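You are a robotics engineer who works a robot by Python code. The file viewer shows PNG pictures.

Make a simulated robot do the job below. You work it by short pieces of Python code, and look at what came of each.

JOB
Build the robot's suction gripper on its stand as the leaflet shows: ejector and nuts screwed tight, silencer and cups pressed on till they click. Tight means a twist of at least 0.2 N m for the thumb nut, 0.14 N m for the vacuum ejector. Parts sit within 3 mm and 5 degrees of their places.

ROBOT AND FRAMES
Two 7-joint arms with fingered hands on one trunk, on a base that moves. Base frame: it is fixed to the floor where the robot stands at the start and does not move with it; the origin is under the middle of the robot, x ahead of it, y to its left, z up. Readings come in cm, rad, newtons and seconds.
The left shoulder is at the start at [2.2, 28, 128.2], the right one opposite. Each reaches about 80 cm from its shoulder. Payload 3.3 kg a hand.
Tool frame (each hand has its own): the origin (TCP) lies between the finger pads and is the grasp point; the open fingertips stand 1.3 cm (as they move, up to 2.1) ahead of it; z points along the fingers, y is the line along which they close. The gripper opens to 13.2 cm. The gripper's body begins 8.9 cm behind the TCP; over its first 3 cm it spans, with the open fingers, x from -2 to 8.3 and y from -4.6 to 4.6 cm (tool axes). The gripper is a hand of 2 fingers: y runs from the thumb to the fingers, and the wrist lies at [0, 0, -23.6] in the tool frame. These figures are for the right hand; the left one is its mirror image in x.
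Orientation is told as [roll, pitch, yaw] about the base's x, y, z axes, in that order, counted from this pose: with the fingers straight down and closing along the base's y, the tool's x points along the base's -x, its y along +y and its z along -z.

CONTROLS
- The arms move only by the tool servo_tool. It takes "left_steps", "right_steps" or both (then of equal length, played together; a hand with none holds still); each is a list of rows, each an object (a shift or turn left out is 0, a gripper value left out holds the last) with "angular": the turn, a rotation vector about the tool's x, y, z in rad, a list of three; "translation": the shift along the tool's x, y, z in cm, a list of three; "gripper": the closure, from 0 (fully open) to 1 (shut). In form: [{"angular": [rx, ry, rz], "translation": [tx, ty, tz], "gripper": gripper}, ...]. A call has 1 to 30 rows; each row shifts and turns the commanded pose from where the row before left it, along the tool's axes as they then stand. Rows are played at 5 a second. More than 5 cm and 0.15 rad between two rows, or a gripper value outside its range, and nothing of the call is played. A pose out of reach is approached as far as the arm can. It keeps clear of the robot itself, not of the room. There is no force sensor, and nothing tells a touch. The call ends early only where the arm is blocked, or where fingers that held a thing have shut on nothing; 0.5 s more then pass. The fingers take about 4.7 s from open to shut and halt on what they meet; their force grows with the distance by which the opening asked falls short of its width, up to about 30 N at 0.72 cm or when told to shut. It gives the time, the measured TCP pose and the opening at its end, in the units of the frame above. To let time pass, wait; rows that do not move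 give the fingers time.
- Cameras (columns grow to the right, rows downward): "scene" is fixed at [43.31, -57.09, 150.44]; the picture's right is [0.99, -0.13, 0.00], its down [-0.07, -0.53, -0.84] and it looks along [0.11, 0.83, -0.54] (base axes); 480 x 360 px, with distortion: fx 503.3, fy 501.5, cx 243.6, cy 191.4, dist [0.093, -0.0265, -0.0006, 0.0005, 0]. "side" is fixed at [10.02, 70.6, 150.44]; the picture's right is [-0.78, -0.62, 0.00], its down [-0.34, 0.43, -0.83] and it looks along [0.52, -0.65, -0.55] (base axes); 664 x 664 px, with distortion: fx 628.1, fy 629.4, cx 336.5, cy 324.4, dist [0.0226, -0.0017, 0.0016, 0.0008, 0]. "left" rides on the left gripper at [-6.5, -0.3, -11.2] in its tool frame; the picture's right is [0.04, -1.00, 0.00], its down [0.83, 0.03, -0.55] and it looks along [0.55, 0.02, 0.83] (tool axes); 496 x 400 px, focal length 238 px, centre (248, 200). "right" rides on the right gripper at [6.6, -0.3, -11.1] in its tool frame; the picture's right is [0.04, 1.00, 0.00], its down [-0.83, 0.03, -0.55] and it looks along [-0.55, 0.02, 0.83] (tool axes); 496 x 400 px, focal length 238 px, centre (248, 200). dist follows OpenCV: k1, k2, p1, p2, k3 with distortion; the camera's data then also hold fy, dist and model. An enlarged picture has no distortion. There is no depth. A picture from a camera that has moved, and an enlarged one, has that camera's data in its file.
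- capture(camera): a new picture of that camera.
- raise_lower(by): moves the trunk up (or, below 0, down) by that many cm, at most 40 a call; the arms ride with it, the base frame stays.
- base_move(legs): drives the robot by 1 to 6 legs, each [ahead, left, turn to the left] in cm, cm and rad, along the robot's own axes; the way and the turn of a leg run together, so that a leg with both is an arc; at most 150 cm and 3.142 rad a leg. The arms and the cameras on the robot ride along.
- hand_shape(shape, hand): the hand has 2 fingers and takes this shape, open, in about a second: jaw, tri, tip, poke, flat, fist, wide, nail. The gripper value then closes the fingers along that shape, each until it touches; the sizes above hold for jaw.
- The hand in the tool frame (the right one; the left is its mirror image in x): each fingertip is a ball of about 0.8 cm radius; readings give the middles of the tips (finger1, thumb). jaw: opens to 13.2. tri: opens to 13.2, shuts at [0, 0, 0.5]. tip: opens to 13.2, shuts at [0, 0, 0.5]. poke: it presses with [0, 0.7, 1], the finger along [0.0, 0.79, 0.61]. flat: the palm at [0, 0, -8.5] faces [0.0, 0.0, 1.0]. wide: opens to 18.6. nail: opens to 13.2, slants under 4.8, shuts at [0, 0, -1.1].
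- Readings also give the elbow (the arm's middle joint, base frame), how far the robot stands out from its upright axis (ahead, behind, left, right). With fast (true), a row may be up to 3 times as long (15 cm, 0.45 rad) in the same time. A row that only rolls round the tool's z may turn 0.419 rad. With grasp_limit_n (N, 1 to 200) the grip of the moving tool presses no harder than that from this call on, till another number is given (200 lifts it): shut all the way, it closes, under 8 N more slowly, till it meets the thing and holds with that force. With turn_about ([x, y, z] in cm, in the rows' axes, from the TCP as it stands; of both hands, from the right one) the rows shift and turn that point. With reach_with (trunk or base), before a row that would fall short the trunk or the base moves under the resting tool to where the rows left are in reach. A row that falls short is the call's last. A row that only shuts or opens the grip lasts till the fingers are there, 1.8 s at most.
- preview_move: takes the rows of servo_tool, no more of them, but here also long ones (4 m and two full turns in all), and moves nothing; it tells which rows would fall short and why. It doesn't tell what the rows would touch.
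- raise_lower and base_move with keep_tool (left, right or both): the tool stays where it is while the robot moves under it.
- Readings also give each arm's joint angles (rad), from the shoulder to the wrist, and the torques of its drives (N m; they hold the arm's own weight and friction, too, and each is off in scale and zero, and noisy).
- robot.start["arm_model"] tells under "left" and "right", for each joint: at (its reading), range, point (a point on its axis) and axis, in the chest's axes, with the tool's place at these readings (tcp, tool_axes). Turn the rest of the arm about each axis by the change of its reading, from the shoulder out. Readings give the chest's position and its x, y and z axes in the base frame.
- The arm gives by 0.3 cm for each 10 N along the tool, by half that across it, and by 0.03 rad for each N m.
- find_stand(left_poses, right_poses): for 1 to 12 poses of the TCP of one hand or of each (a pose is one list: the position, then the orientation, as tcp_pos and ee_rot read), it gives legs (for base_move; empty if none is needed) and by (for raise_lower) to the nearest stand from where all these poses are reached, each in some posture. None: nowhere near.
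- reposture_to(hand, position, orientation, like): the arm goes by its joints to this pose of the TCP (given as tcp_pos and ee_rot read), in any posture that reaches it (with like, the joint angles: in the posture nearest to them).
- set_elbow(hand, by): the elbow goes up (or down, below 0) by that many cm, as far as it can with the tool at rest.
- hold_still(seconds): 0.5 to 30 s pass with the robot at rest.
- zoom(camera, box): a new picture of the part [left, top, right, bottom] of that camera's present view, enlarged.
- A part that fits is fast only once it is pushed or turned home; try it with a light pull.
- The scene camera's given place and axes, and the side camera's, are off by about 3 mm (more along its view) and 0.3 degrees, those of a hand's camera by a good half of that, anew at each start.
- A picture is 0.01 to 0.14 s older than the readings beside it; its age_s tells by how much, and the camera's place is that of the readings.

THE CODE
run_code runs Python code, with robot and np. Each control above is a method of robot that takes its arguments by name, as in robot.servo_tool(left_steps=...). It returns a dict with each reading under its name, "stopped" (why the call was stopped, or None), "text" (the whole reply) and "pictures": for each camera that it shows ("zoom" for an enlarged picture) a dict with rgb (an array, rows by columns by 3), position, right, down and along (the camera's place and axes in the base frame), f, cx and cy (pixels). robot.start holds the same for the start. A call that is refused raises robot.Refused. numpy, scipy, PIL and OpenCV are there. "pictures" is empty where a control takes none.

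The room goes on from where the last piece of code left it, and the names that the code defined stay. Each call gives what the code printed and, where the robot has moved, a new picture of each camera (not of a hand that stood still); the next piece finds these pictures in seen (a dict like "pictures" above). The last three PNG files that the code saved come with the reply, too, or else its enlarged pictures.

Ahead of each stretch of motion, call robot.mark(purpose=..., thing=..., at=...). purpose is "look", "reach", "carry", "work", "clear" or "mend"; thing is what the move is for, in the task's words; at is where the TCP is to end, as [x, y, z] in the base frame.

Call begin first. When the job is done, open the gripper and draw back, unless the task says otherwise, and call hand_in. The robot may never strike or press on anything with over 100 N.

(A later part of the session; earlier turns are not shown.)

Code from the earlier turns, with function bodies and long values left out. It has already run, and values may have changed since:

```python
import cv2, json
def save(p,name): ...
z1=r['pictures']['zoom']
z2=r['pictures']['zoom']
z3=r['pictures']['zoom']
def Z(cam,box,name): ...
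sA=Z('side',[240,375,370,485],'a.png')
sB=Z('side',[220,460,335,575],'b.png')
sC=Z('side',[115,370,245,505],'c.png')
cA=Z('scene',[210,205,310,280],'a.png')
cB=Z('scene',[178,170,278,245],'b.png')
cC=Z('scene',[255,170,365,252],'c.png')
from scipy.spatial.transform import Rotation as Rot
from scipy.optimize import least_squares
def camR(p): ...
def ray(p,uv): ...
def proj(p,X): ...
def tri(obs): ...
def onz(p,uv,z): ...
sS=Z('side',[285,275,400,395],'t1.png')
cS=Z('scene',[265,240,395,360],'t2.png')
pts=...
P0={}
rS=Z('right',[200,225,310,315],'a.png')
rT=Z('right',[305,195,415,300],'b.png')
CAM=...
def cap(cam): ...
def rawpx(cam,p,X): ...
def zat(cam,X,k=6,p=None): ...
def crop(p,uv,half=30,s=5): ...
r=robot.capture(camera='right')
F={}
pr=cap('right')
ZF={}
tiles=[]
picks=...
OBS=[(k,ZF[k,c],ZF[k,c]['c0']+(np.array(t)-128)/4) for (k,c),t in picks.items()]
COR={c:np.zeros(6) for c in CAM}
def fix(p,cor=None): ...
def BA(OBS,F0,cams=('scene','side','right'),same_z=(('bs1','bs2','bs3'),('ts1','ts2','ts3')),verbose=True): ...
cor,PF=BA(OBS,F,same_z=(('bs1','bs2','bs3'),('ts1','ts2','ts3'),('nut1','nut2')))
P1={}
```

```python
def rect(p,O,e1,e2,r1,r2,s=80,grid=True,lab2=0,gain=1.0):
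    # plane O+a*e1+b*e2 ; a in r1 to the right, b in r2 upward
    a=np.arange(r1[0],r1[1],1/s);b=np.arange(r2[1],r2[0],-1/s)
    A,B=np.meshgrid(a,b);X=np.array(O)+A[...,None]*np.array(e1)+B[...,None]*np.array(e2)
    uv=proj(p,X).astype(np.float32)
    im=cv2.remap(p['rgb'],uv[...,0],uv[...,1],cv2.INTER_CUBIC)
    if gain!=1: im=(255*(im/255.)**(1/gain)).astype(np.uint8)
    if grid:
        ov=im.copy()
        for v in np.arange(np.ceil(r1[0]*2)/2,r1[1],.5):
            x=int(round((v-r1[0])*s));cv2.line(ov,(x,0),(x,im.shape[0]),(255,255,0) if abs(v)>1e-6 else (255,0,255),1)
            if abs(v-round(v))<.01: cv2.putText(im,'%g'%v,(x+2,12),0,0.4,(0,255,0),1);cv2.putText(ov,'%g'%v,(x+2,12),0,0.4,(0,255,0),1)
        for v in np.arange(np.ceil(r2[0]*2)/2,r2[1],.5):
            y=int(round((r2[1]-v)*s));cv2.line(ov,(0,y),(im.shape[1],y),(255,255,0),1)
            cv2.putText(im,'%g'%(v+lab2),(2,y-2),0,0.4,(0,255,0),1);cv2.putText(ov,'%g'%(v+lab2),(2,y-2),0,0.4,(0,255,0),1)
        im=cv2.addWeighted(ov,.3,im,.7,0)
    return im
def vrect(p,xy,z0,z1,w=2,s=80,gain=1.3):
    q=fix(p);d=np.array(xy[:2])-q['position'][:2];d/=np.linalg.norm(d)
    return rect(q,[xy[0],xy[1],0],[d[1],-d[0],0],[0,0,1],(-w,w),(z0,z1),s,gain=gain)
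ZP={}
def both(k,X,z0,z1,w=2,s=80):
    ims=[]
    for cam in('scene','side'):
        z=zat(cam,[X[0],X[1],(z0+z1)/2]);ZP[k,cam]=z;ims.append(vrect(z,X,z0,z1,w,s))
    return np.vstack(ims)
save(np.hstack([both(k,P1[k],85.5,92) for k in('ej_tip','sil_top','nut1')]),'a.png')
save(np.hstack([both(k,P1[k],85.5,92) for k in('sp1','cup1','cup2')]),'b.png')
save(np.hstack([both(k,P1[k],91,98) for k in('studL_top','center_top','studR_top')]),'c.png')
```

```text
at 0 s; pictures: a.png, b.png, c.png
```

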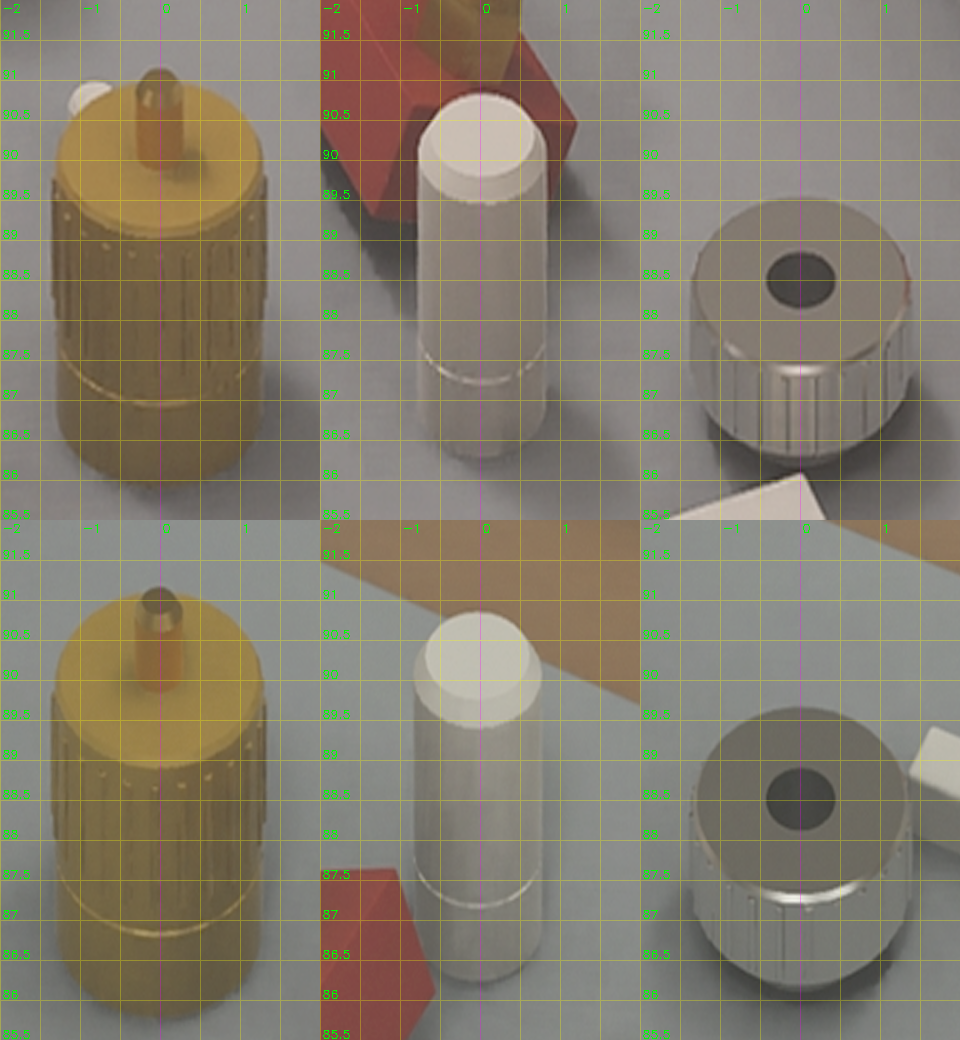

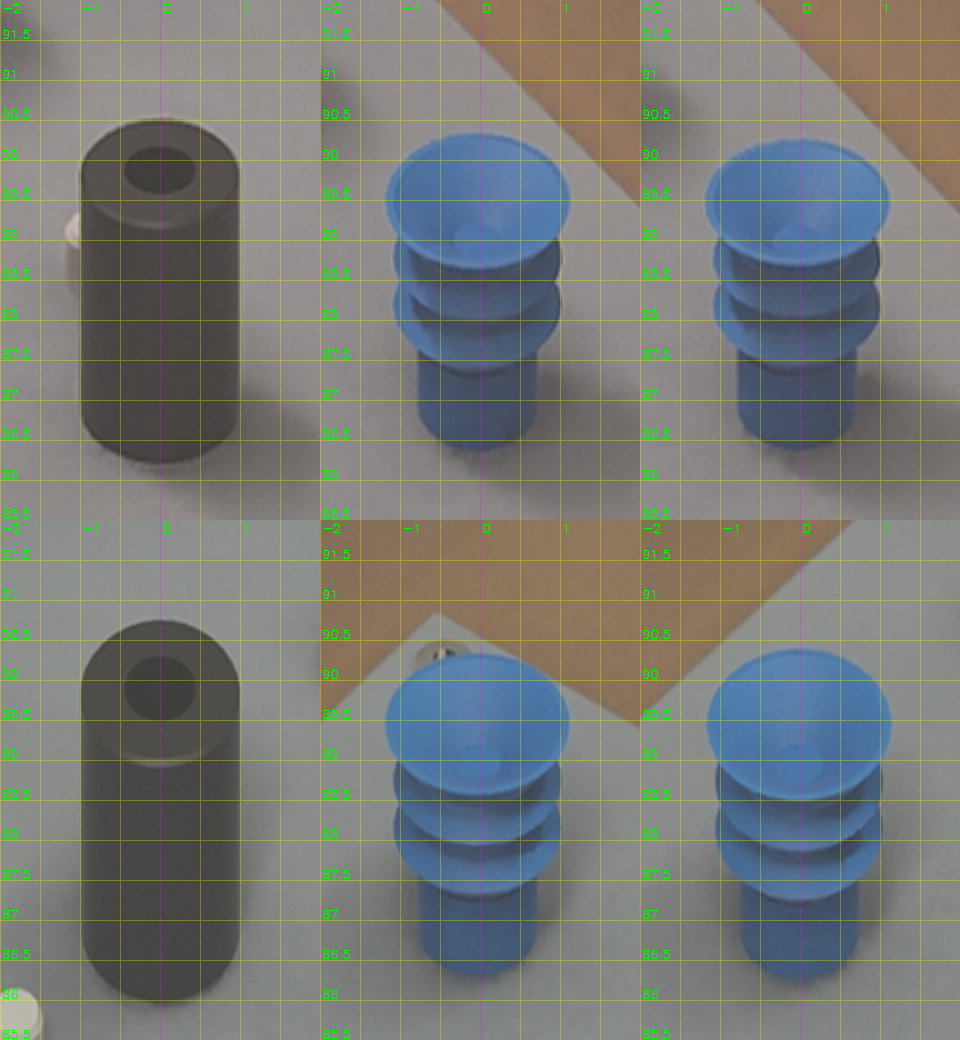

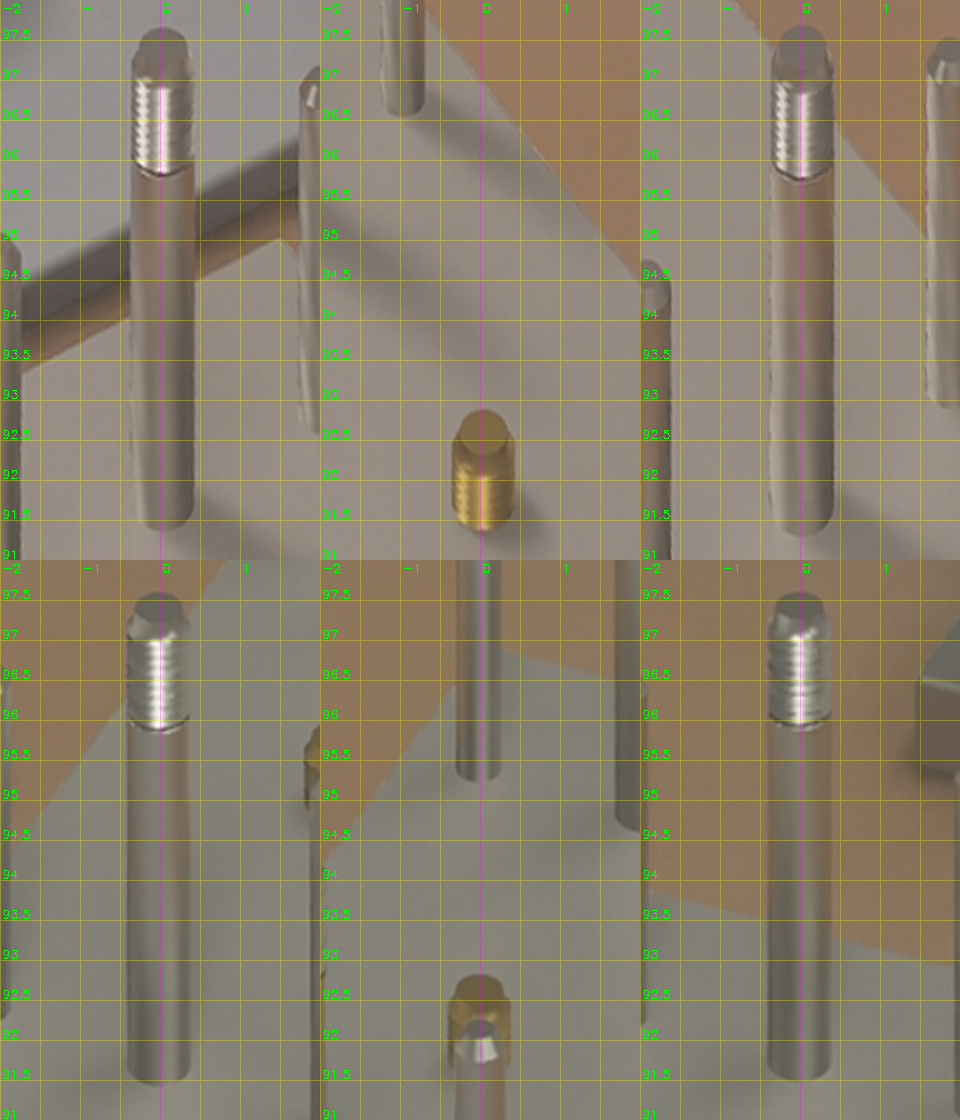

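```python
S0=robot.start
pR=dict(S0['pictures']['right'],cam='right');pL=dict(S0['pictures']['left'],cam='left')
print('table edge',[onz(fix(pR),uv,86.3) for uv in[(10,238),(200,203),(350,180),(475,158)]])
print('legs',[onz(fix(pR),uv,0) for uv in[(328,97),(343,95),(88,149),(56,130)]])
for z in (5,15,25): print('base',z,[onz(fix(pR),uv,z) for uv in[(190,35),(205,50),(255,53),(310,48),(325,35)]],[onz(fix(pL),uv,z) for uv in[(258,75),(370,70),(262,178)]])
print('leaflet',tri([(fix(z1),(192,178)),(fix(z2),(172,662))]),tri([(fix(z1),(358,355)),(fix(z2),(540,329))]),tri([(fix(z1),(297,9)),(fix(z1),(297,9.5))]))
AM=S0['arm_model']
def fk(h,q,allp=False):
    m=AM[h];R=np.eye(3);t=np.zeros(3);P=[]
    for i in range(7):
        a=np.array(m['axis'][i]);a/=np.linalg.norm(a);p=np.array(m['point'][i])
        P.append(R@p+t)
        Ri=Rot.from_rotvec(a*(q[i]-m['at'][i])).as_matrix()
        t=R@(p-Ri@p)+t;R=R@Ri
    T=R@np.array(m['tcp'])+t;A=R@np.array(m['tool_axes']).T
    return (T,A,np.array(P)) if allp else (T,A)
R0=np.diag([-1.,1,-1])
def Rof(rpy): return Rot.from_euler('xyz',rpy).as_matrix()@R0
def rpyof(R): return Rot.from_matrix(R@R0).as_euler('xyz')
for h in('left','right'):
    T,A,P=fk(h,S0[h+'_joint angles'],True);C=np.array(S0['chest axes']).T
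    print(h,C@T+S0['chest position'],S0[h+'_tcp_pos'],rpyof(C@A))
    print(fk(h,[0,0,0,0,0,0,0],True))
Z('left',[230,50,496,300],'a.png')
```

```text
table edge [array([ 60.532, -55.109,  86.3  ]), array([ 49.243, -11.918,  86.3  ]), array([42.762, 16.885, 86.3  ]), array([37.396, 38.032, 86.3  ])]
legs [array([42.757, 37.   ,  0.   ]), array([41.544, 44.153,  0.   ]), array([ 75.012, -90.177,   0.   ]), array([  64.954, -103.672,    0.   ])]
base 5 [array([ 20.36 , -27.673,   5.   ]), array([ 25.423, -21.721,   5.   ]), array([25.63 , -0.174,  5.   ]), array([22.834, 23.259,  5.   ]), array([18.026, 28.672,  5.   ])] [array([23.863, 23.429,  5.   ]), array([ 23.865, -26.936,   5.   ]), array([-29.176,  21.988,   5.   ])]
base 15 [array([ 20.474, -25.664,  15.   ]), array([ 25.119, -20.204,  15.   ]), array([25.309, -0.436, 15.   ]), array([22.744, 21.062, 15.   ]), array([18.333, 26.028, 15.   ])] [array([24.923, 23.773, 15.   ]), array([ 24.926, -22.449,  15.   ]), array([-23.752,  22.45 ,  15.   ])]
base 25 [array([ 20.588, -23.655,  25.   ]), array([ 24.815, -18.687,  25.   ]), array([24.988, -0.698, 25.   ]), array([22.653, 18.865, 25.   ]), array([18.64 , 23.383, 25.   ])] [array([25.984, 24.117, 25.   ]), array([ 25.987, -17.963,  25.   ]), array([-18.329,  22.912,  25.   ])]
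leaflet (array([74.43 , 46.05 , 87.021]), [0.066, 0.066]) (array([83.899,  5.247, 86.622]), [0.086, 0.086]) (array([ 43.231, -57.296, 150.544]), [0.0, 0.0])
left [ 29.859  27.675 115.563] [30.08, 27.78, 115.41] [ 0.001 -0.003  0.002]
(array([  1.861,  27.953, -79.521]), array([[-0.   ,  1.   ,  0.003],
       [ 1.   ,  0.   ,  0.001],
       [ 0.001,  0.003, -1.   ]]), array([[  1.61 ,  21.25 ,   0.12 ],
       [  1.611,  27.85 ,   0.127],
       [  1.638,  27.862,  -8.612],
       [  4.53 ,  27.889, -28.988],
       [  1.764,  27.917, -48.805],
       [  1.782,  27.924, -55.888],
       [  1.805,  27.928, -61.389]]))
right [ 27.855  -3.238 115.   ] [28.23, -3.16, 114.81] [ 0.    -0.001  0.001]
(array([  1.862, -28.084, -79.587]), array([[-0.   ,  1.   ,  0.003],
       [ 1.   ,  0.   ,  0.001],
       [ 0.001,  0.003, -1.   ]]), array([[  1.61 , -21.59 ,   0.06 ],
       [  1.617, -28.19 ,   0.046],
       [  1.641, -28.178,  -8.689],
       [  4.536, -28.152, -29.059],
       [  1.767, -28.127, -48.865],
       [  1.785, -28.116, -55.945],
       [  1.808, -28.113, -61.445]]))
at 0 s; pictures: a.png
```

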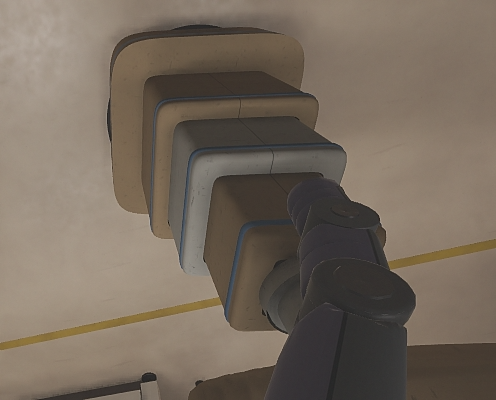

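```python
zl=Z('left',[230,50,496,300],'t.png')
def ony(p,uv,y):
    o,d=ray(p,uv);return o+d*(y-o[1])/d[1]
for uv in[(240,97),(240,113),(273,147),(273,170),(283,174)]: 
    X=ony(zl,uv,0.31);print(X)
print(onz(zl,(170,100),ony(zl,(240,97),.31)[2]),onz(zl,(195,152),ony(zl,(273,147),.31)[2]),onz(zl,(345,152),ony(zl,(273,147),.31)[2]))
# bar B tilt from its corners
bB={'c1':[(sA,(66,539)),(cB,(322,174))],'c2':[(sB,(106,64)),(cA,(207,14))]}
print(tri([(fix(sB),(190,66)),(fix(cB),(322,174))]),tri([(fix(sB),(213,110)),(fix(cB),(311,201))]))
print(tri([(fix(sA),(294,246)),(fix(cA),(283,170))]),tri([(fix(sA),(312,284)),(fix(cA),(269,197))]))
b1=tri([(fix(sA),(26,457)),(fix(cB),(370,160))]);b2=tri([(fix(sA),(216,224)),(fix(cA),(313,121))]);print(b1,b2)
n=(b1[0]+b2[0])/2-PF['barB_c'];print(n,np.linalg.norm(n),np.degrees(np.arctan2(np.linalg.norm(n[:2]),n[2])))
for a,b in[((208,478),(129,97)),((321,520),(77,109)),((591,95),(164,253)),((492,61),(217,242))]: print(tri([(fix(sB),a),(fix(cB),b)]))
print(tri([(fix(sB),(591,137)),(fix(cB),(166,280))]),tri([(fix(sB),(288,399)),(fix(cB),(109,86))]),tri([(fix(sB),(516,58)),(fix(cB),(180,203))]))
```

```text
[17.339  0.31  47.835]
[14.611  0.31  49.292]
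[14.002  0.31  66.919]
[10.789  0.31  68.714]
[11.657  0.31  72.263]
[17.317 14.162 47.835] [13.661 12.834 66.919] [ 12.682 -11.601  66.919]
(array([55.267, 31.466, 89.157]), [0.019, 0.019]) (array([54.779, 31.289, 87.868]), [0.028, 0.028])
(array([58.313, 19.195, 89.109]), [0.002, 0.002]) (array([57.756, 19.073, 87.864]), [0.019, 0.019])
(array([57.357, 30.732, 90.243]), [0.004, 0.004]) (array([59.814, 20.823, 90.24 ]), [0.022, 0.022])
[0.665 0.141 1.551] 1.6929658688077083 23.65550720187372
(array([47.041, 39.188, 89.09 ]), [0.024, 0.024])
(array([44.553, 38.486, 89.083]), [0.007, 0.007])
(array([47.657, 26.397, 89.125]), [0.074, 0.074])
(array([50.053, 26.989, 89.085]), [0.024, 0.024])
(array([47.698, 26.361, 87.7  ]), [0.067, 0.067]) (array([46.101, 37.672, 90.755]), [0.003, 0.003]) (array([48.579, 27.774, 90.761]), [0.0, 0.0])
at 0 s; pictures: t.png
```

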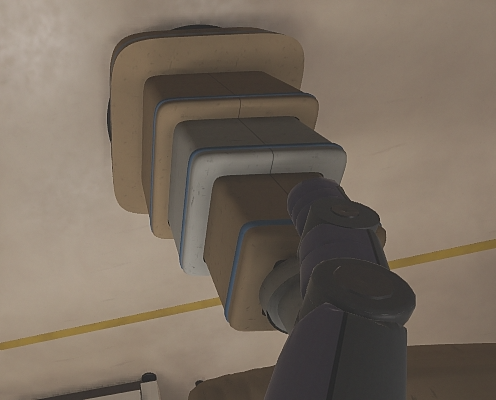

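```python
TH=np.radians(14.05);eu=np.array([np.cos(TH),np.sin(TH),0]);ev=np.array([-np.sin(TH),np.cos(TH),0]);ez=np.array([0,0,1.])
def Rz(a): return Rot.from_rotvec([0,0,a]).as_matrix()
def chest(b): # b=(x,y,heading,dz)
    return np.array([b[0],b[1],128.04+b[3]])+Rz(b[2])@np.array([1.16,-.14,0]),Rz(b[2])@np.array(S0['chest axes']).T
def ik(h,b,X,R,q0=None,w=0.02,qref=None):
    c,C=chest(b);rg=np.array(AM[h]['range']);mid=rg.mean(1);half=(rg[:,1]-rg[:,0])/2
    q0=np.array(AM[h]['at']) if q0 is None else np.array(q0)
    def res(q):
        T,A=fk(h,q)
        reg=w*((q-mid)/half)[:6]**3 if qref is None else w*(q-qref)[:6]
        return np.concatenate([(C@T+c-X)/10,Rot.from_matrix((C@A)@R.T).as_rotvec(),reg])
    lo=rg[:,0].copy();hi=rg[:,1].copy();lo[6]=-9;hi[6]=9
    s=least_squares(res,np.clip(q0,lo+1e-3,hi-1e-3),bounds=(lo,hi));T,A,P=fk(h,s.x,True)
    return s.x,np.linalg.norm(s.fun[:6]),P@C.T+c
def segd(a,b,c,d):
    t=np.linspace(0,1,40)[:,None];A=a+(b-a)*t;B=c+(d-c)*np.linspace(0,1,120)[:,None]
    return np.linalg.norm(A[:,None]-B[None],axis=2).min()
RB=Rot.from_rotvec(ev*np.radians(23.5)).as_matrix()@Rof([0,0,TH+np.pi/2])
T={'ej':(P1['ej_tip']*[1,1,0]+89*ez,R0),'ctr':(P1['center_top']+2*ez,R0),'farbarb':(P1['studR_top']+5.1*eu+2*ez,R0),'nearbarb':(P1['studL_top']-5.1*eu+8*ez,R0),'cup1':(P1['cup1'],R0),'cup4':(P1['cup4'],R0),'barA':(P1['barA_c'],R0),'nut1':(P1['nut1'],R0),'barB':(P1['barB_c'],RB)}
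cs=np.array([43.31,-57.09,150.44]);cd=np.array([10.02,70.6,150.44])
for b in[(26,-10,0,0),(26,-10,0,10),(27,-14,0,8),(27,-12,-.25,8)]:
    print(b,'u,v',np.array([b[0],b[1],0])@eu,np.array([b[0],b[1],0])@ev)
    for k,(X,R) in T.items():
        q,e,P=ik('left',b,X,R);cl=[min(segd(P[1],P[3],c,X),segd(P[3],P[4],c,X)) for c in(cs,cd)]
        print('  %-8s'%k,q.round(2),round(e,3),P[3].round(0),np.round(cl))
```

```text
(26, -10, 0, 0) u,v 22.794504782864703 -16.012824601048944
  ej       [ 1.64  0.73 -2.04  1.75 -1.13 -0.03 -2.14] 0.0 [ 52.  35. 128.] [25. 18.]
  ctr      [ 1.81  0.07 -2.07  1.6  -1.09  0.22 -1.62] 0.0 [ 58.  17. 134.] [22. 17.]
  farbarb  [ 1.88 -0.16 -2.15  1.11 -1.12  0.54 -1.83] 0.001 [ 56.  11. 135.] [21. 17.]
  nearbarb [ 2.18  0.27 -2.01  2.06 -1.07  0.39 -1.37] 0.0 [ 53.  23. 143.] [25. 15.]
  cup1     [ 1.62  0.48 -2.06  1.21 -1.14  0.19 -2.38] 0.0 [ 56.  29. 128.] [24. 20.]
  cup4     [ 1.58  0.92 -2.01  1.08 -1.18  0.2  -2.94] 0.0 [ 49.  39. 127.] [25. 19.]
  barA     [ 1.23  1.47 -1.63  2.26 -1.27 -0.29 -2.39] 0.001 [ 34.  46. 126.] [26. 10.]
  nut1     [ 1.62  0.74 -2.09  2.21 -1.15 -0.26 -1.74] 0.0 [ 52.  36. 128.] [24. 19.]
  barB     [ 1.65  0.68 -2.24  1.43 -1.19  0.48 -0.63] 0.0 [ 53.  34. 128.] [26. 22.]
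(26, -10, 0, 10) u,v 22.794504782864703 -16.012824601048944
  ej       [ 1.25  0.68 -1.84  1.46 -1.07 -0.2  -2.38] 0.0 [ 52.  34. 130.] [25. 20.]
  ctr      [ 1.48  0.05 -2.01  1.36 -1.11 -0.   -1.82] 0.0 [ 58.  17. 134.] [23. 22.]
  farbarb  [ 1.58 -0.19 -2.1   0.89 -1.14  0.32 -1.99] 0.001 [ 57.  10. 137.] [22. 22.]
  nearbarb [ 1.87  0.23 -2.06  2.   -1.07  0.09 -1.42] 0.0 [ 57.  22. 145.] [25. 21.]
  cup1     [ 1.28  0.37 -1.85  0.81 -1.1   0.06 -2.65] 0.0 [ 55.  26. 129.] [25. 22.]
  cup4     [ 1.21  0.74 -1.8   0.67 -1.05  0.19 -3.13] 0.0 [ 50.  35. 129.] [26. 22.]
  barA     [ 0.69  1.31 -1.41  1.96 -0.96 -0.44 -2.65] 0.0 [ 36.  45. 131.] [26. 14.]
  nut1     [ 1.17  0.74 -1.89  1.89 -1.08 -0.47 -2.06] 0.0 [ 50.  35. 128.] [24. 20.]
  barB     [ 1.31  0.55 -2.12  1.04 -1.15  0.42 -0.81] 0.0 [ 53.  31. 130.] [26. 25.]
(27, -14, 0, 8) u,v 22.79351483849675 -20.135930107825377
  ej       [ 1.3   0.81 -1.85  1.55 -1.08 -0.18 -2.42] 0.0 [ 51.  33. 129.] [25. 20.]
  ctr      [ 1.57  0.2  -2.04  1.57 -1.1  -0.01 -1.77] 0.0 [ 59.  17. 134.] [23. 22.]
  farbarb  [ 1.67 -0.01 -2.08  1.2  -1.12  0.26 -1.9 ] 0.0 [ 59.  11. 137.] [22. 22.]
  nearbarb [ 1.95  0.38 -2.07  2.14 -1.09  0.1  -1.44] 0.0 [ 56.  22. 145.] [25. 21.]
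  cup1     [ 1.34  0.52 -1.88  0.97 -1.1   0.06 -2.64] 0.0 [ 55.  26. 129.] [25. 22.]
  cup4     [ 1.27  0.79 -1.89  0.61 -1.06  0.3  -3.2 ] 0.001 [ 51.  32. 128.] [25. 23.]
  barA     [ 0.55  1.44 -1.24  1.96 -0.95 -0.35 -2.76] 0.0 [ 34.  42. 131.] [26. 16.]
  nut1     [ 1.2   0.91 -1.87  1.99 -1.09 -0.45 -2.13] 0.0 [ 48.  35. 128.] [25. 19.]
  barB     [ 1.37  0.67 -2.14  1.11 -1.17  0.42 -0.87] 0.0 [ 53.  30. 129.] [26. 25.]
(27, -12, -0.25, 8) u,v 23.27905193076125 -18.195761627503288
  ej       [ 1.08  1.18 -1.68  1.86 -1.07 -0.33 -2.29] 0.0 [ 54.  36. 129.] [25. 20.]
  ctr      [ 1.57  0.46 -2.06  1.88 -1.1  -0.15 -1.51] 0.0 [ 66.  18. 135.] [23. 23.]
  farbarb  [ 1.72  0.32 -2.08  1.6  -1.1   0.12 -1.61] 0.0 [ 66.  14. 139.] [23. 21.]
  nearbarb [ 1.98  0.57 -2.11  2.42 -1.11 -0.   -1.14] 0.001 [ 64.  21. 145.] [25. 20.]
  cup1     [ 1.27  0.97 -1.79  1.46 -1.08 -0.12 -2.42] 0.0 [ 59.  32. 130.] [25. 22.]
  cup4     [ 0.91  1.35 -1.47  1.21 -1.    0.06 -3.02] 0.0 [ 51.  39. 131.] [26. 22.]
  barA     [-0.    1.71 -1.25  2.14 -0.33 -0.4  -2.71] 0.0 [ 45.  42. 138.] [26. 19.]
  nut1     [ 0.9   1.18 -1.69  2.21 -1.07 -0.63 -2.01] 0.0 [ 53.  37. 127.] [24. 22.]
  barB     [ 1.21  1.13 -1.92  1.52 -1.15  0.19 -0.72] 0.0 [ 56.  35. 130.] [27. 25.]
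at 0 s; pictures: none, as the robot has not moved
```

```python
LOG=[]
def show(r,h='left'):
    global LAST
    LAST=r;LOG.append({k:v for k,v in r.items() if k!='pictures'})
    print('t',r['clock'],'stop',r['stopped'],'pos',r[h+'_tcp_pos'],'rot',r[h+'_ee_rot'],'gap',r[h+'_finger_gap'],'tips',r.get(h+'_fingertips'))
    print('   q',r.get(h+'_joint angles'),'tau',r.get(h+'_joint torques'))
robot.mark(purpose='reach',thing='vacuum ejector',at=[57.1,17.0,115.4])
r=robot.base_move(legs=[[27,-10.8,0]]);print(r['text']);show(r)
```

```text
clock: 2.7
left_tcp_pos: [57.07, 17.47, 115.54]
left_ee_rot: [-0.004, -0.001, 0.001]
left_finger_gap: 13.18
left_shape: jaw
left_fingertips: [[-0.04, 7.34, 0.51], [0.03, -7.46, 0.5]]
left_joint angles: [2.501, 0.721, -1.99, 2.197, -1.361, 0.67, -1.738]
left_joint torques: [8.37, -3.21, 4.09, -2.21, 0.1, -0.16, 0.01]
left_elbow: [44.41, 34.94, 146.2]
right_tcp_pos: [55.16, -13.44, 115.01]
right_ee_rot: [-0.004, -0.001, 0.0]
right_finger_gap: 13.2
right_shape: jaw
right_fingertips: [[-0.04, 7.33, 0.61], [-0.01, -7.43, 0.54]]
right_joint angles: [2.274, -0.028, -1.627, 1.796, -1.314, 0.654, 1.89]
right_joint torques: [11.12, 3.45, 3.92, -2.58, 0.04, 0.09, -0.03]
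right_elbow: [51.74, -34.7, 146.46]
trunk travel left (down, up): [-56.3, 19.8]
robot x, y, heading: [26.92, -10.47, 0.003]
stands out: [39.1, 29.4, 52.5, 33.2]
chest position: [27.51, -10.15, 128.05]
chest axes: [[0.9999, 0.0002, -0.011], [-0.0002, 1.0, -0.0016], [0.011, 0.0016, 0.9999]]
t 2.7 stop None pos [57.07, 17.47, 115.54] rot [-0.004, -0.001, 0.001] gap 13.18 tips [[-0.04, 7.34, 0.51], [0.03, -7.46, 0.5]]
   q [2.501, 0.721, -1.99, 2.197, -1.361, 0.67, -1.738] tau [8.37, -3.21, 4.09, -2.21, 0.1, -0.16, 0.01]
at 3 s; pictures: scene, right, left, side
```

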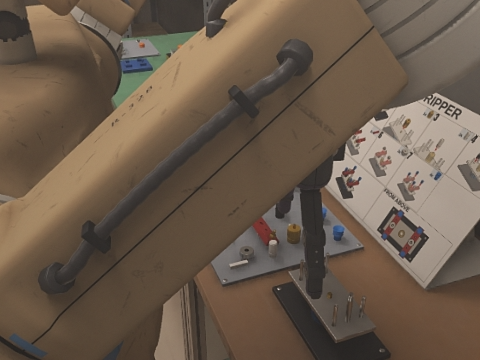

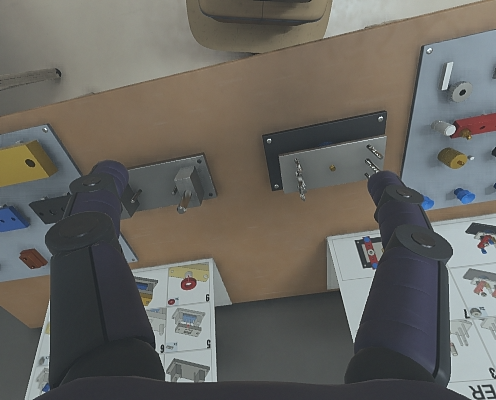

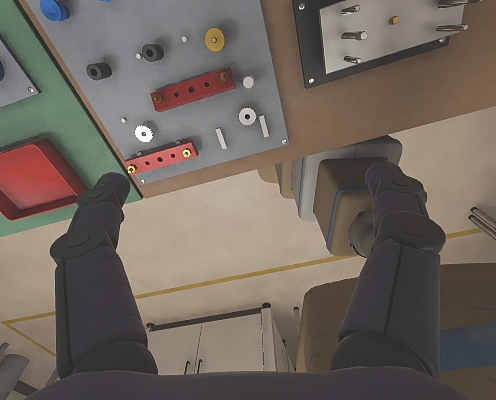

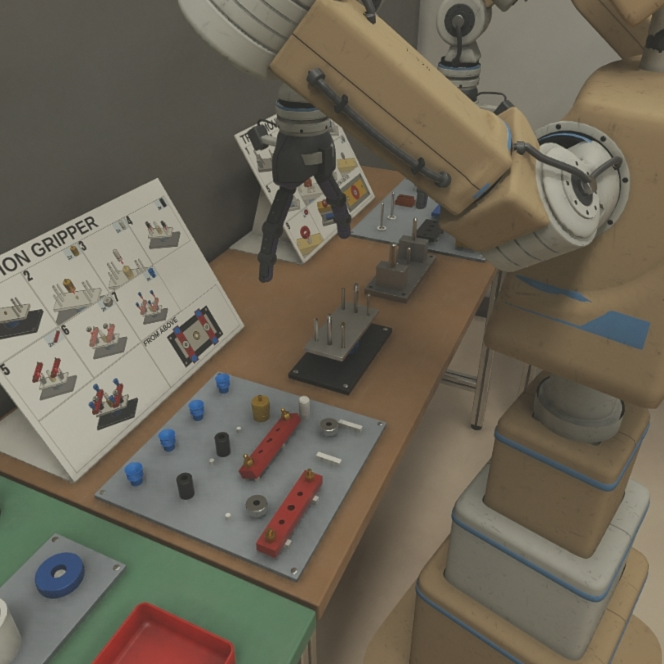

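```python
from scipy.ndimage import map_coordinates, gaussian_filter
from scipy.optimize import minimize
def basis(n):
    n=np.array(n,float);n/=np.linalg.norm(n);a=np.cross(n,[0,1.,0]);a/=np.linalg.norm(a);return a,np.cross(n,a),n
def circ(C,r,n=(0,0,1),N=64):
    a,b,_=basis(n);t=np.linspace(0,2*np.pi,N,endpoint=False)[:,None];return np.array(C)+r*(a*np.cos(t)+b*np.sin(t))
def grads(p,sg=1.0):
    key='g%.1f'%sg
    if key not in p:
        I=np.sqrt(p['rgb'].astype(np.float32)/255)*255
        p[key]=(gaussian_filter(I,(sg,sg,0),order=(0,1,0)),gaussian_filter(I,(sg,sg,0),order=(1,0,0)))
    return p[key]
def samp(I,uv):
    uv=(uv-0.5).astype(np.float32);sh=uv.shape[:-1];u=uv.reshape(-1,2)
    return np.stack([map_coordinates(I[...,c],[u[:,1],u[:,0]],order=1,cval=0) for c in range(3)],-1).reshape(sh+(3,))
def escore(p,uv,nr,sg=1.0,capv=8):
    gx,gy=grads(p,sg);g=np.linalg.norm(samp(gx,uv)*nr[...,:1]+samp(gy,uv)*nr[...,1:],axis=-1);return np.log1p(g/capv*3)
def findcirc(p,C,r,n=(0,0,1),rng=12,scale=True):
    q=fix(p);uv=proj(q,circ(C,r,n));c=proj(q,C);t=np.roll(uv,-1,0)-np.roll(uv,1,0);nr=np.stack([t[:,1],-t[:,0]],1);nr/=np.linalg.norm(nr,axis=1)[:,None]
    g=np.arange(-rng,rng+.1,1.);S=np.stack(np.meshgrid(g,g),-1).reshape(-1,2)
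    sc=escore(p,uv[None]+S[:,None],nr[None],1.3).mean(1);s0=S[sc.argmax()];rad=np.linalg.norm(uv-c,axis=1).mean()
    f=lambda x:-escore(p,c+(uv-c)*(1+(x[2]/rad if scale else 0))+x[:2],nr).mean()
    x0=np.array([*s0,0.]);m=minimize(f,x0,method='Nelder-Mead',options=dict(initial_simplex=x0+np.vstack([np.zeros(3),np.eye(3)*.6]),xatol=.02,fatol=1e-5))
    k=1+m.x[2]/rad if scale else 1
    return c+m.x[:2],k*r,-m.fun,c+(uv-c)*k+m.x[:2]
def tile(p,c,curves,half,size=200,label=''):
    s=size/(2*half);M=np.array([[s,0,-(c[0]-.5-half)*s],[0,s,-(c[1]-.5-half)*s]])
    im=cv2.warpAffine(p['rgb'],M,(size,size),flags=cv2.INTER_CUBIC)
    for cv in curves:
        for u in cv:
            w=(u-c+half)*s;cv2.circle(im,(int(round(w[0]*8)),int(round(w[1]*8))),5,(0,255,0),-1,cv2.LINE_AA,3)
    cv2.putText(im,label,(3,12),0,0.4,(255,255,0),1);return im
def mosaic(ts,n=6):
    ts=list(ts)
    while len(ts)%n: ts.append(np.zeros_like(ts[0]))
    return np.vstack([np.hstack(ts[i:i+n]) for i in range(0,len(ts),n)])
nB=Rot.from_rotvec(ev*np.radians(23.5)).apply(ez)
FR={'bs1':.4,'bs2':.4,'bs3':.4,'bs4':.4,'ts1':.4,'ts2':.4,'ts3':.4,'nut1':.44,'nut2':.44,'barB_c':.44,'barB_h1':.34,'barB_h2':.34,'barA_c':.44,'barA_h1':.34,'barA_h2':.34,'sil_top':.65,'sp1':.44,'sp2':.44,'cup1':1.15,'cup2':1.15,'cup3':1.15,'cup4':1.15}
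for k in FR:
    if k not in PF: PF[k]=P1[k] if k in P1 else PF['bs1']+PF['bs3']-PF['bs2']
def collect(cam,names,rng=14,k=6,old=False):
    pc=cap(cam);out=[];ts=[]
    for n in names:
        u=rawpx(cam,pc,PF[n]);
        if not(6<u[0]<CAM[cam]['W']-6 and 6<u[1]<CAM[cam]['H']-6) or (PF[n]-pc['position'])@pc['along']<0: continue
        z=ZF[n,cam] if old else zat(cam,PF[n],k,pc)
        c,r,s,cv=findcirc(z,PF[n],FR[n],nB if n.startswith('barB') else ez,rng)
        out.append((n,z,c));ts.append(tile(z,c,[cv[::2]],np.abs(cv-c).max()*1.6,160,'%s %s %.2f'%(n,cam[:2],r)))
    return out,ts
oL,tL=collect('left',FR,18);oR,tR=collect('right',FR,18)
save(mosaic(tL),'a.png');save(mosaic(tR),'b.png')
for n,z,c in oL+oR: print(n,z['cam'],c-proj(fix(z),PF[n]))
oS,tS=collect('side',FR,5);save(mosaic(tS),'c.png')
```

```text
bs1 left [  3.623 -12.038]
bs2 left [ 3.243 -9.013]
bs3 left [ 2.353 -7.989]
ts1 left [ 2.905 -8.427]
ts3 left [ 0.268 -7.054]
nut1 left [ 2.729 -8.722]
nut2 left [ 1.079 -9.655]
barB_c left [  2.05 -10.29]
barB_h1 left [ 1.023 -9.949]
barB_h2 left [  2.422 -10.326]
barA_c left [ 1.629 -8.65 ]
barA_h1 left [ 0.171 -7.936]
barA_h2 left [ 1.644 -8.526]
sil_top left [  2.87  -10.796]
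sp1 left [  2.019 -12.719]
sp2 left [  0.252 -11.591]
cup4 left [ -3.299 -17.602]
bs1 right [4.258 6.961]
bs2 right [ 3.229 -1.236]
bs3 right [ 4.884 -2.417]
bs4 right [ 4.129 -1.498]
ts1 right [ 3.753 -0.441]
ts2 right [ 5.051 -0.308]
nut1 right [ 2.336 -0.881]
barB_h2 right [ 1.049 -0.625]
sil_top right [ 2.762 -0.82 ]
cup1 right [ 2.151 -1.085]
cup2 right [ 3.053 -0.212]
at 3 s; pictures: a.png, b.png, c.png
```

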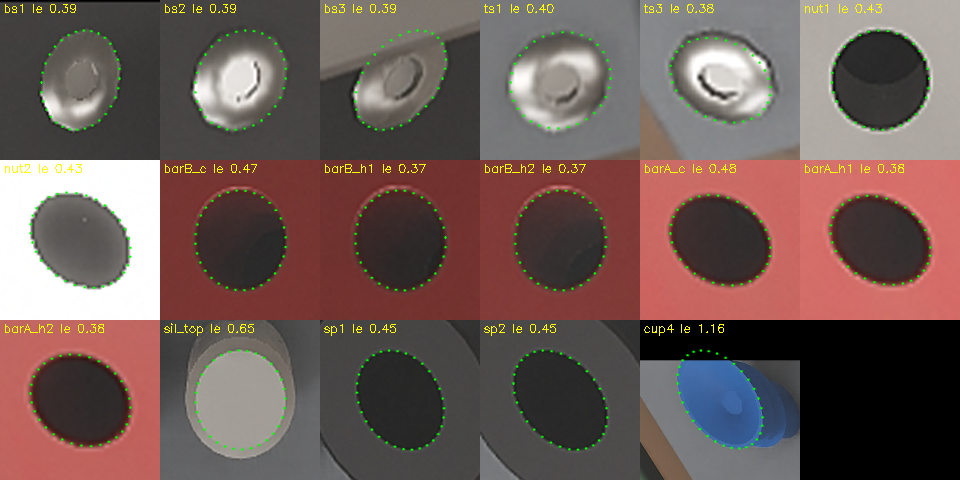

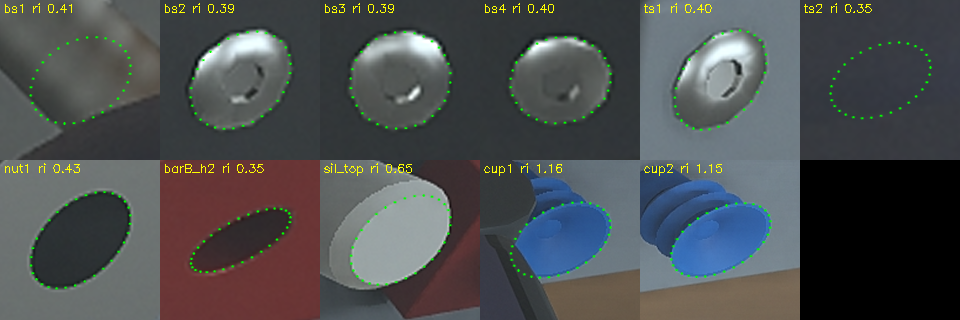

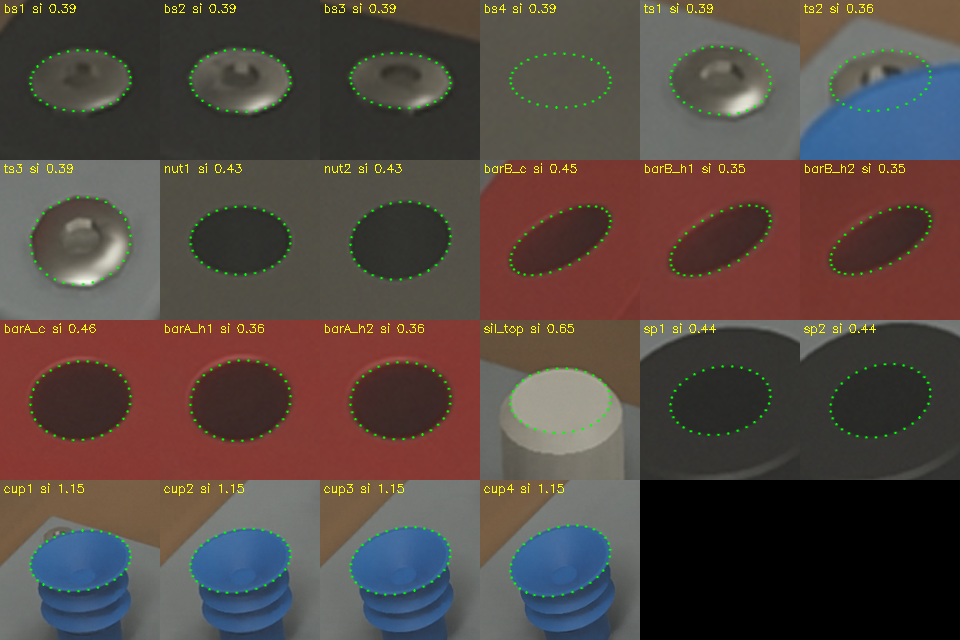

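```python
OBS=[o for o in OBS if o[1]['cam']!='side']
OBS+=[o for o in oL if o[0] not in('bs3',)]+[o for o in oR if o[0] not in('bs1','ts2')]+[o for o in oS if o[0] not in('bs4','ts2')]
for n,z in[('cup1',ZP['cup1','scene']),('cup2',ZP['cup2','scene']),('cup3',cC),('cup4',cC),('sp1',ZP['sp1','scene']),('sp2',ZF['sp2','scene']),('barA_h1',ZF['barA_c','scene']),('barA_h2',ZF['barA_c','scene']),('barB_h1',ZF['barB_c','scene']),('bs4',cS)]:
    c,r_,s,cv=findcirc(z,PF[n],FR[n],nB if n.startswith('barB') else ez,4);OBS.append((n,z,c))
def vid(p): return (p['cam'],)+tuple(np.round(p['position'],2))+tuple(np.round(p['right'],4)) if p['cam'] in('left','right') else (p['cam'],)
VC={}
def fix(p,cor=None):
    c=COR[p['cam']]+VC.get(vid(p),0); R=camR(p); R2=R@Rot.from_rotvec(c[3:]).as_matrix()
    q={k:p[k] for k in('rgb','f','cx','cy','cam')}; q['position']=np.array(p['position'])+R@c[:3]; q['right'],q['down'],q['along']=R2.T; return q
SAMEZ=[('bs1','bs2','bs3','bs4'),('ts1','ts2','ts3'),('nut1','nut2'),('sp1','sp2'),('cup1','cup2','cup3','cup4'),('barA_c','barA_h1','barA_h2')]
SIGV=np.array([.03,.03,.03,.001,.001,.001])
def BA2(verbose=2):
    names=sorted({o[0] for o in OBS});cams=['scene','side','left','right'];vs=sorted({vid(o[1]) for o in OBS if len(vid(o[1]))>1},key=lambda v:[vid(o[1]) for o in OBS].index(v))
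    ni=np.array([names.index(o[0]) for o in OBS]);ci=np.array([cams.index(o[1]['cam']) for o in OBS]);vi=np.array([vs.index(vid(o[1])) if len(vid(o[1]))>1 else len(vs) for o in OBS])
    Rm=np.array([camR(o[1]) for o in OBS]);Pm=np.array([o[1]['position'] for o in OBS]);xy=np.array([[(o[2][0]-o[1]['cx'])/o[1]['f'],(o[2][1]-o[1]['cy'])/o[1]['f']] for o in OBS]);W=np.array([o[1]['f']/o[1].get('sig',.5) for o in OBS])
    n1=24;n2=24+6*len(vs);P00=np.array([PF[n] for n in names])
    x0=np.concatenate([COR[c] for c in cams]+[VC.get(v,np.zeros(6)) for v in vs]+[PF[n] for n in names])
    def res(x):
        cc=x[:n1].reshape(4,6);vv=np.vstack([x[n1:n2].reshape(-1,6),np.zeros(6)]);P=x[n2:].reshape(-1,3);c=cc[ci]+vv[vi]
        q=np.einsum('nij,ni->nj',Rm,P[ni]-Pm)-c[:,:3];q=Rot.from_rotvec(-c[:,3:]).apply(q)
        r=[((q[:,:2]/q[:,2:]-xy)*W[:,None]).ravel(),(cc/(np.array([.25,.25,.45,.004,.004,.004])*np.array([1,1,.55,.55])[:,None])).ravel(),(vv[:-1]/SIGV).ravel(),(P-P00).ravel()/2]
        r.append([(P[names.index(n),2]-P[names.index(g[0]),2])/.008 for g in SAMEZ for n in g[1:] if n in names and g[0] in names])
        return np.concatenate(r)
    s=least_squares(res,x0,x_scale='jac',loss='soft_l1',f_scale=2);x=s.x;sd=np.sqrt(np.diag(np.linalg.inv(s.jac.T@s.jac)))
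    for i,c in enumerate(cams): COR[c]=x[6*i:6*i+6]
    for i,v in enumerate(vs): VC[v]=x[n1+6*i:n1+6*i+6]
    for i,n in enumerate(names): PF[n]=x[n2+3*i:n2+3*i+3]
    e=s.fun[:2*len(OBS)].reshape(-1,2);print('rms',np.sqrt(np.mean(e**2)),'outl',[(o[0],o[1]['cam'],e[i].round(1)) for i,o in enumerate(OBS) if np.abs(e[i]).max()>3])
    if verbose:
        for i,c in enumerate(cams): print(c,COR[c][:3],COR[c][3:]*1e3,'sd',sd[6*i:6*i+3],sd[6*i+3:6*i+6]*1e3)
        for v in vs: print(v[0],np.array(v[1:4]),VC[v][:3],VC[v][3:]*1e3)
    for i,n in enumerate(names):
        if verbose>1 or n in('bs2','ts1'): print(n,PF[n],sd[n2+3*i:n2+3*i+3])
BA2()
from scipy.interpolate import PchipInterpolator, CubicSpline
def meas(h='left',r=None):
    r=LAST if r is None else r; return np.array(r[h+'_tcp_pos'],float),Rof(r[h+'_ee_rot'])
def gv(gap): return float(np.clip(1-gap/13.2,0,1))
def torows(X0,R0_,Xs,Rs,gs=None):
    rows=[]
    for i,(X,R) in enumerate(zip(Xs,Rs)):
        d={'translation':[float(v) for v in R0_.T@(X-X0)],'angular':[float(v) for v in Rot.from_matrix(R0_.T@R).as_rotvec()]}
        if gs is not None and gs[i] is not None: d['gripper']=float(gs[i])
        rows.append(d);X0,R0_=X,R
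    return rows
def ease(n,a=.25):
    t=(np.arange(n)+.5)/n;v=np.minimum(1,np.minimum(t,1-t)/a);return np.cumsum(v)/v.sum()
def Ry(yaw,tilt=(0,0,0)): return Rot.from_rotvec(tilt).as_matrix()@Rz(yaw)@R0
def path(W,n,a=.25,wy=12):
    # W rows: x,y,z,yaw,tiltx,tilty
    W=np.array([list(w)+[0]*(6-len(w)) for w in W],float);d=np.sqrt((np.diff(W[:,:3],axis=0)**2).sum(1)+wy**2*(np.diff(W[:,3:],axis=0)**2).sum(1))+1e-6
    s=np.r_[0,np.cumsum(d**.8)];Q=PchipInterpolator(s/s[-1],W)(ease(n,a))
    return Q[:,:3],[Ry(q[3],[q[4],q[5],0]) for q in Q],Q
ej=tri([(fix(p),uv) for p,uv in pts['ej_tip']]);print(ej)
Xl,Rl=meas('left');Xr,Rr=meas('right')
XL,RL,_=path([[*Xl,0],[ej[0][0],ej[0][1],96.5,TH+np.pi]],28,.15)
XR,RR,_=path([[*Xr,0],[52,-34,111,0],[42,-50,88,0]],28)
rowsL=torows(Xl,Rl,XL,RL,[gv(4.2)]*28);rowsR=torows(Xr,Rr,XR,RR)
print(robot.preview_move(left_steps=rowsL,right_steps=rowsR)['text'])
```

```text
rms 0.3388222042446938 outl []
scene [-0.087  0.171 -0.097] [-0.104  1.01  -0.404] sd [0.134 0.136 0.185] [0.886 1.182 1.023]
side [ 0.016 -0.282 -0.028] [ 2.869 -1.047 -2.612] sd [0.137 0.141 0.201] [0.922 1.136 1.13 ]
left [-0.108  0.091  0.081] [-0.705  0.747 -0.438] sd [0.104 0.114 0.122] [1.441 1.328 1.296]
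right [-0.048  0.041  0.362] [-1.289  2.953  0.301] sd [0.101 0.104 0.132] [1.126 1.264 1.13 ]
right [ 21.65  -3.4  126.26] [ 0.018 -0.005  0.026] [-0.242  0.257  0.078]
left [ 63.65  17.12 126.63] [-0.005  0.004  0.001] [-0.144  0.153 -0.09 ]
right [ 48.61 -13.67 126.15] [-0.02   0.007 -0.02 ] [-0.016  0.254 -0.016]
barA_c [47.41  32.761 89.053] [0.111 0.114 0.136]
barA_h1 [46.829 35.085 89.052] [0.112 0.117 0.136]
barA_h2 [47.995 30.426 89.052] [0.11  0.112 0.136]
barB_c [57.986 25.648 88.671] [0.112 0.109 0.137]
barB_h1 [57.417 27.976 88.656] [0.113 0.111 0.137]
barB_h2 [58.558 23.315 88.663] [0.112 0.107 0.137]
bs1 [67.021 10.042 87.154] [0.117 0.103 0.138]
bs2 [58.293  7.849 87.154] [0.11  0.1   0.138]
bs3 [62.667 -9.607 87.156] [0.114 0.106 0.138]
bs4 [71.4   -7.411 87.154] [0.122 0.108 0.138]
cup1 [72.796 20.762 89.454] [0.122 0.11  0.137]
cup2 [71.09  27.557 89.453] [0.122 0.114 0.137]
cup3 [69.394 34.346 89.454] [0.123 0.12  0.137]
cup4 [67.69  41.141 89.455] [0.123 0.127 0.137]
nut1 [53.74  17.64  88.473] [0.109 0.102 0.136]
nut2 [51.663 34.566 88.471] [0.113 0.117 0.136]
sil_top [58.823 17.26  90.276] [0.11  0.103 0.135]
sp1 [62.744 30.11  89.859] [0.116 0.113 0.136]
sp2 [60.85  38.289 89.859] [0.117 0.122 0.136]
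ts1 [48.946 11.476 86.935] [0.108 0.1   0.138]
ts2 [76.431 18.376 86.934] [0.133 0.115 0.138]
ts3 [42.267 38.071 86.937] [0.113 0.121 0.138]
(array([63.826, 21.382, 90.966]), [0.017, 0.017])
right hand would fall short: row 15, 16, 17, 18, 19, 20, 21, 22, 23, 24, 25, 26, 27 (row 15: joint 3, 4 at its end (1 is at the shoulder); short by 2.1 cm and 0.017 rad; another posture of the arm reaches the last pose; with reach_with the robot looks for a place from which the rows are in reach)
left fingertips at the last pose, as now bent (base frame): [[65.6, 14.1, 96.0], [62.0, 28.6, 96.0]]
right fingertips at the last pose, as now bent (base frame): [[42.0, -42.7, 87.5], [42.0, -57.5, 87.4]]
at 3 s; pictures: scene, side
```

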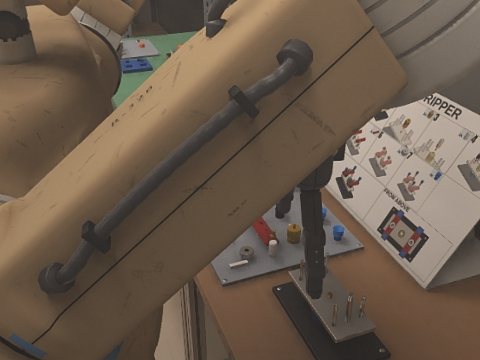

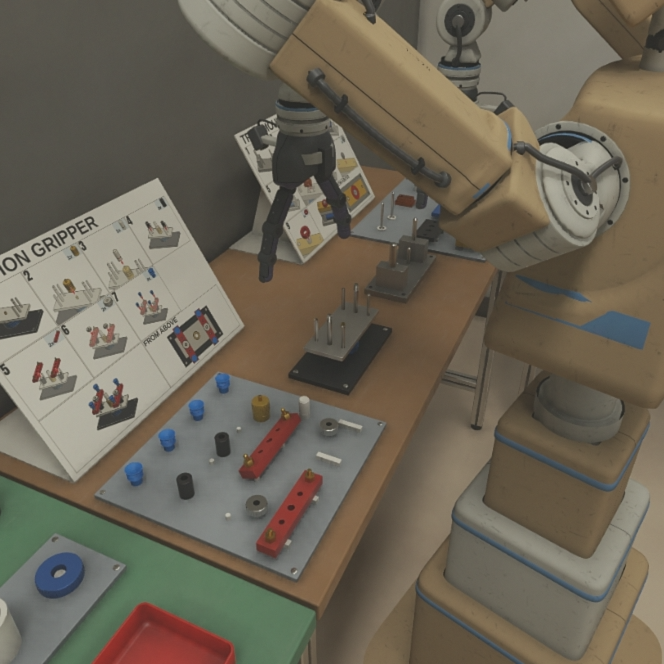

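```python
Cc=np.array(LAST['chest axes']).T;cc=np.array(LAST['chest position'])
qa=np.array(LAST['right_joint angles'])
def jp(qs,n=28):
    Q=PchipInterpolator(np.linspace(0,1,len(qs)),np.array(qs))(ease(n));out=[fk('right',q,True) for q in Q]
    T0=Cc@fk('right',qs[0])[0]+cc
    return [Cc@o[0]+cc+(Xr-T0) for o in out],[Cc@o[1] for o in out],[Cc@o[2][3]+cc for o in out]
for qs in([qa,[0.9,.85,-1.35,1.7,-1.2,-.3,2.2],[-.45,.6,-.55,1.5,-.9,-.4,2.1]],):
    XR,RR,E=jp(qs)
    for i in range(0,28,2): print(XR[i],'u',round(XR[i]@eu,1),rpyof(RR[i]),E[i])
    print(XR[-1],rpyof(RR[-1]))
    rowsR=torows(Xr,Rr,XR,RR);print(max(np.linalg.norm(r['translation']) for r in rowsR))
    print(robot.preview_move(right_steps=rowsR)['text'])
for W in([[*Xr,0],[53,-18,103,0],[48,-33,92,-.1],[40,-49,76,-.3]],[[*Xr,0],[52,-17,100,0],[47,-30,88,-.1],[40,-48,74,-.3]]):
    XR,RR,_=path(W,28);rowsR=torows(Xr,Rr,XR,RR);print(robot.preview_move(right_steps=rowsR)['text'])
```

```text
[ 55.437 -13.471 114.93 ] u 50.5 [ 0.009 -0.003 -0.01 ] [ 51.713 -34.972 146.415]
[ 57.646 -13.871 114.157] u 52.6 [ 0.08   0.006 -0.102] [ 53.165 -37.231 144.767]
[ 61.856 -15.487 111.893] u 56.2 [ 0.195  0.043 -0.298] [ 55.231 -41.587 140.93 ]
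[ 66.881 -19.796 106.759] u 60.1 [ 0.283  0.119 -0.604] [ 56.178 -47.43  134.565]
[ 69.393 -26.68   98.904] u 60.8 [ 0.272  0.185 -0.952] [ 54.56  -52.785 127.554]
[ 67.642 -33.511  90.569] u 57.5 [ 0.182  0.196 -1.244] [ 51.311 -56.353 121.868]
[ 62.243 -37.837  83.044] u 51.2 [ 0.055  0.184 -1.443] [ 47.76  -58.147 117.346]
[ 54.465 -38.165  76.978] u 43.6 [-0.099  0.205 -1.56 ] [ 44.365 -58.405 113.263]
[ 46.888 -37.505  72.681] u 36.4 [-0.237  0.222 -1.692] [ 40.34  -58.354 109.976]
[ 40.027 -36.371  69.684] u 30.0 [-0.354  0.225 -1.847] [ 35.765 -58.019 107.525]
[ 33.781 -34.63   67.597] u 24.4 [-0.457  0.213 -2.023] [ 30.693 -57.173 105.797]
[ 28.69  -32.601  66.385] u 19.9 [-0.536  0.189 -2.194] [ 25.869 -55.831 104.905]
[ 25.292 -30.992  65.866] u 17.0 [-0.585  0.163 -2.319] [ 22.37  -54.502 104.697]
[ 23.555 -30.12   65.701] u 15.5 [-0.607  0.146 -2.386] [ 20.537 -53.677 104.743]
[ 23.335 -30.009  65.685] [-0.61   0.143 -2.394]
5.5329514040698875
every row is in reach
right fingertips at the last pose, as now bent (base frame): [[27.7, -33.8, 61.1], [18.6, -25.8, 69.5]]
every row is in reach
right fingertips at the last pose, as now bent (base frame): [[42.2, -42.0, 75.5], [37.8, -56.2, 75.4]]
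every row is in reach
right fingertips at the last pose, as now bent (base frame): [[42.2, -41.0, 73.5], [37.8, -55.2, 73.5]]
at 3 s; pictures: scene, side
```

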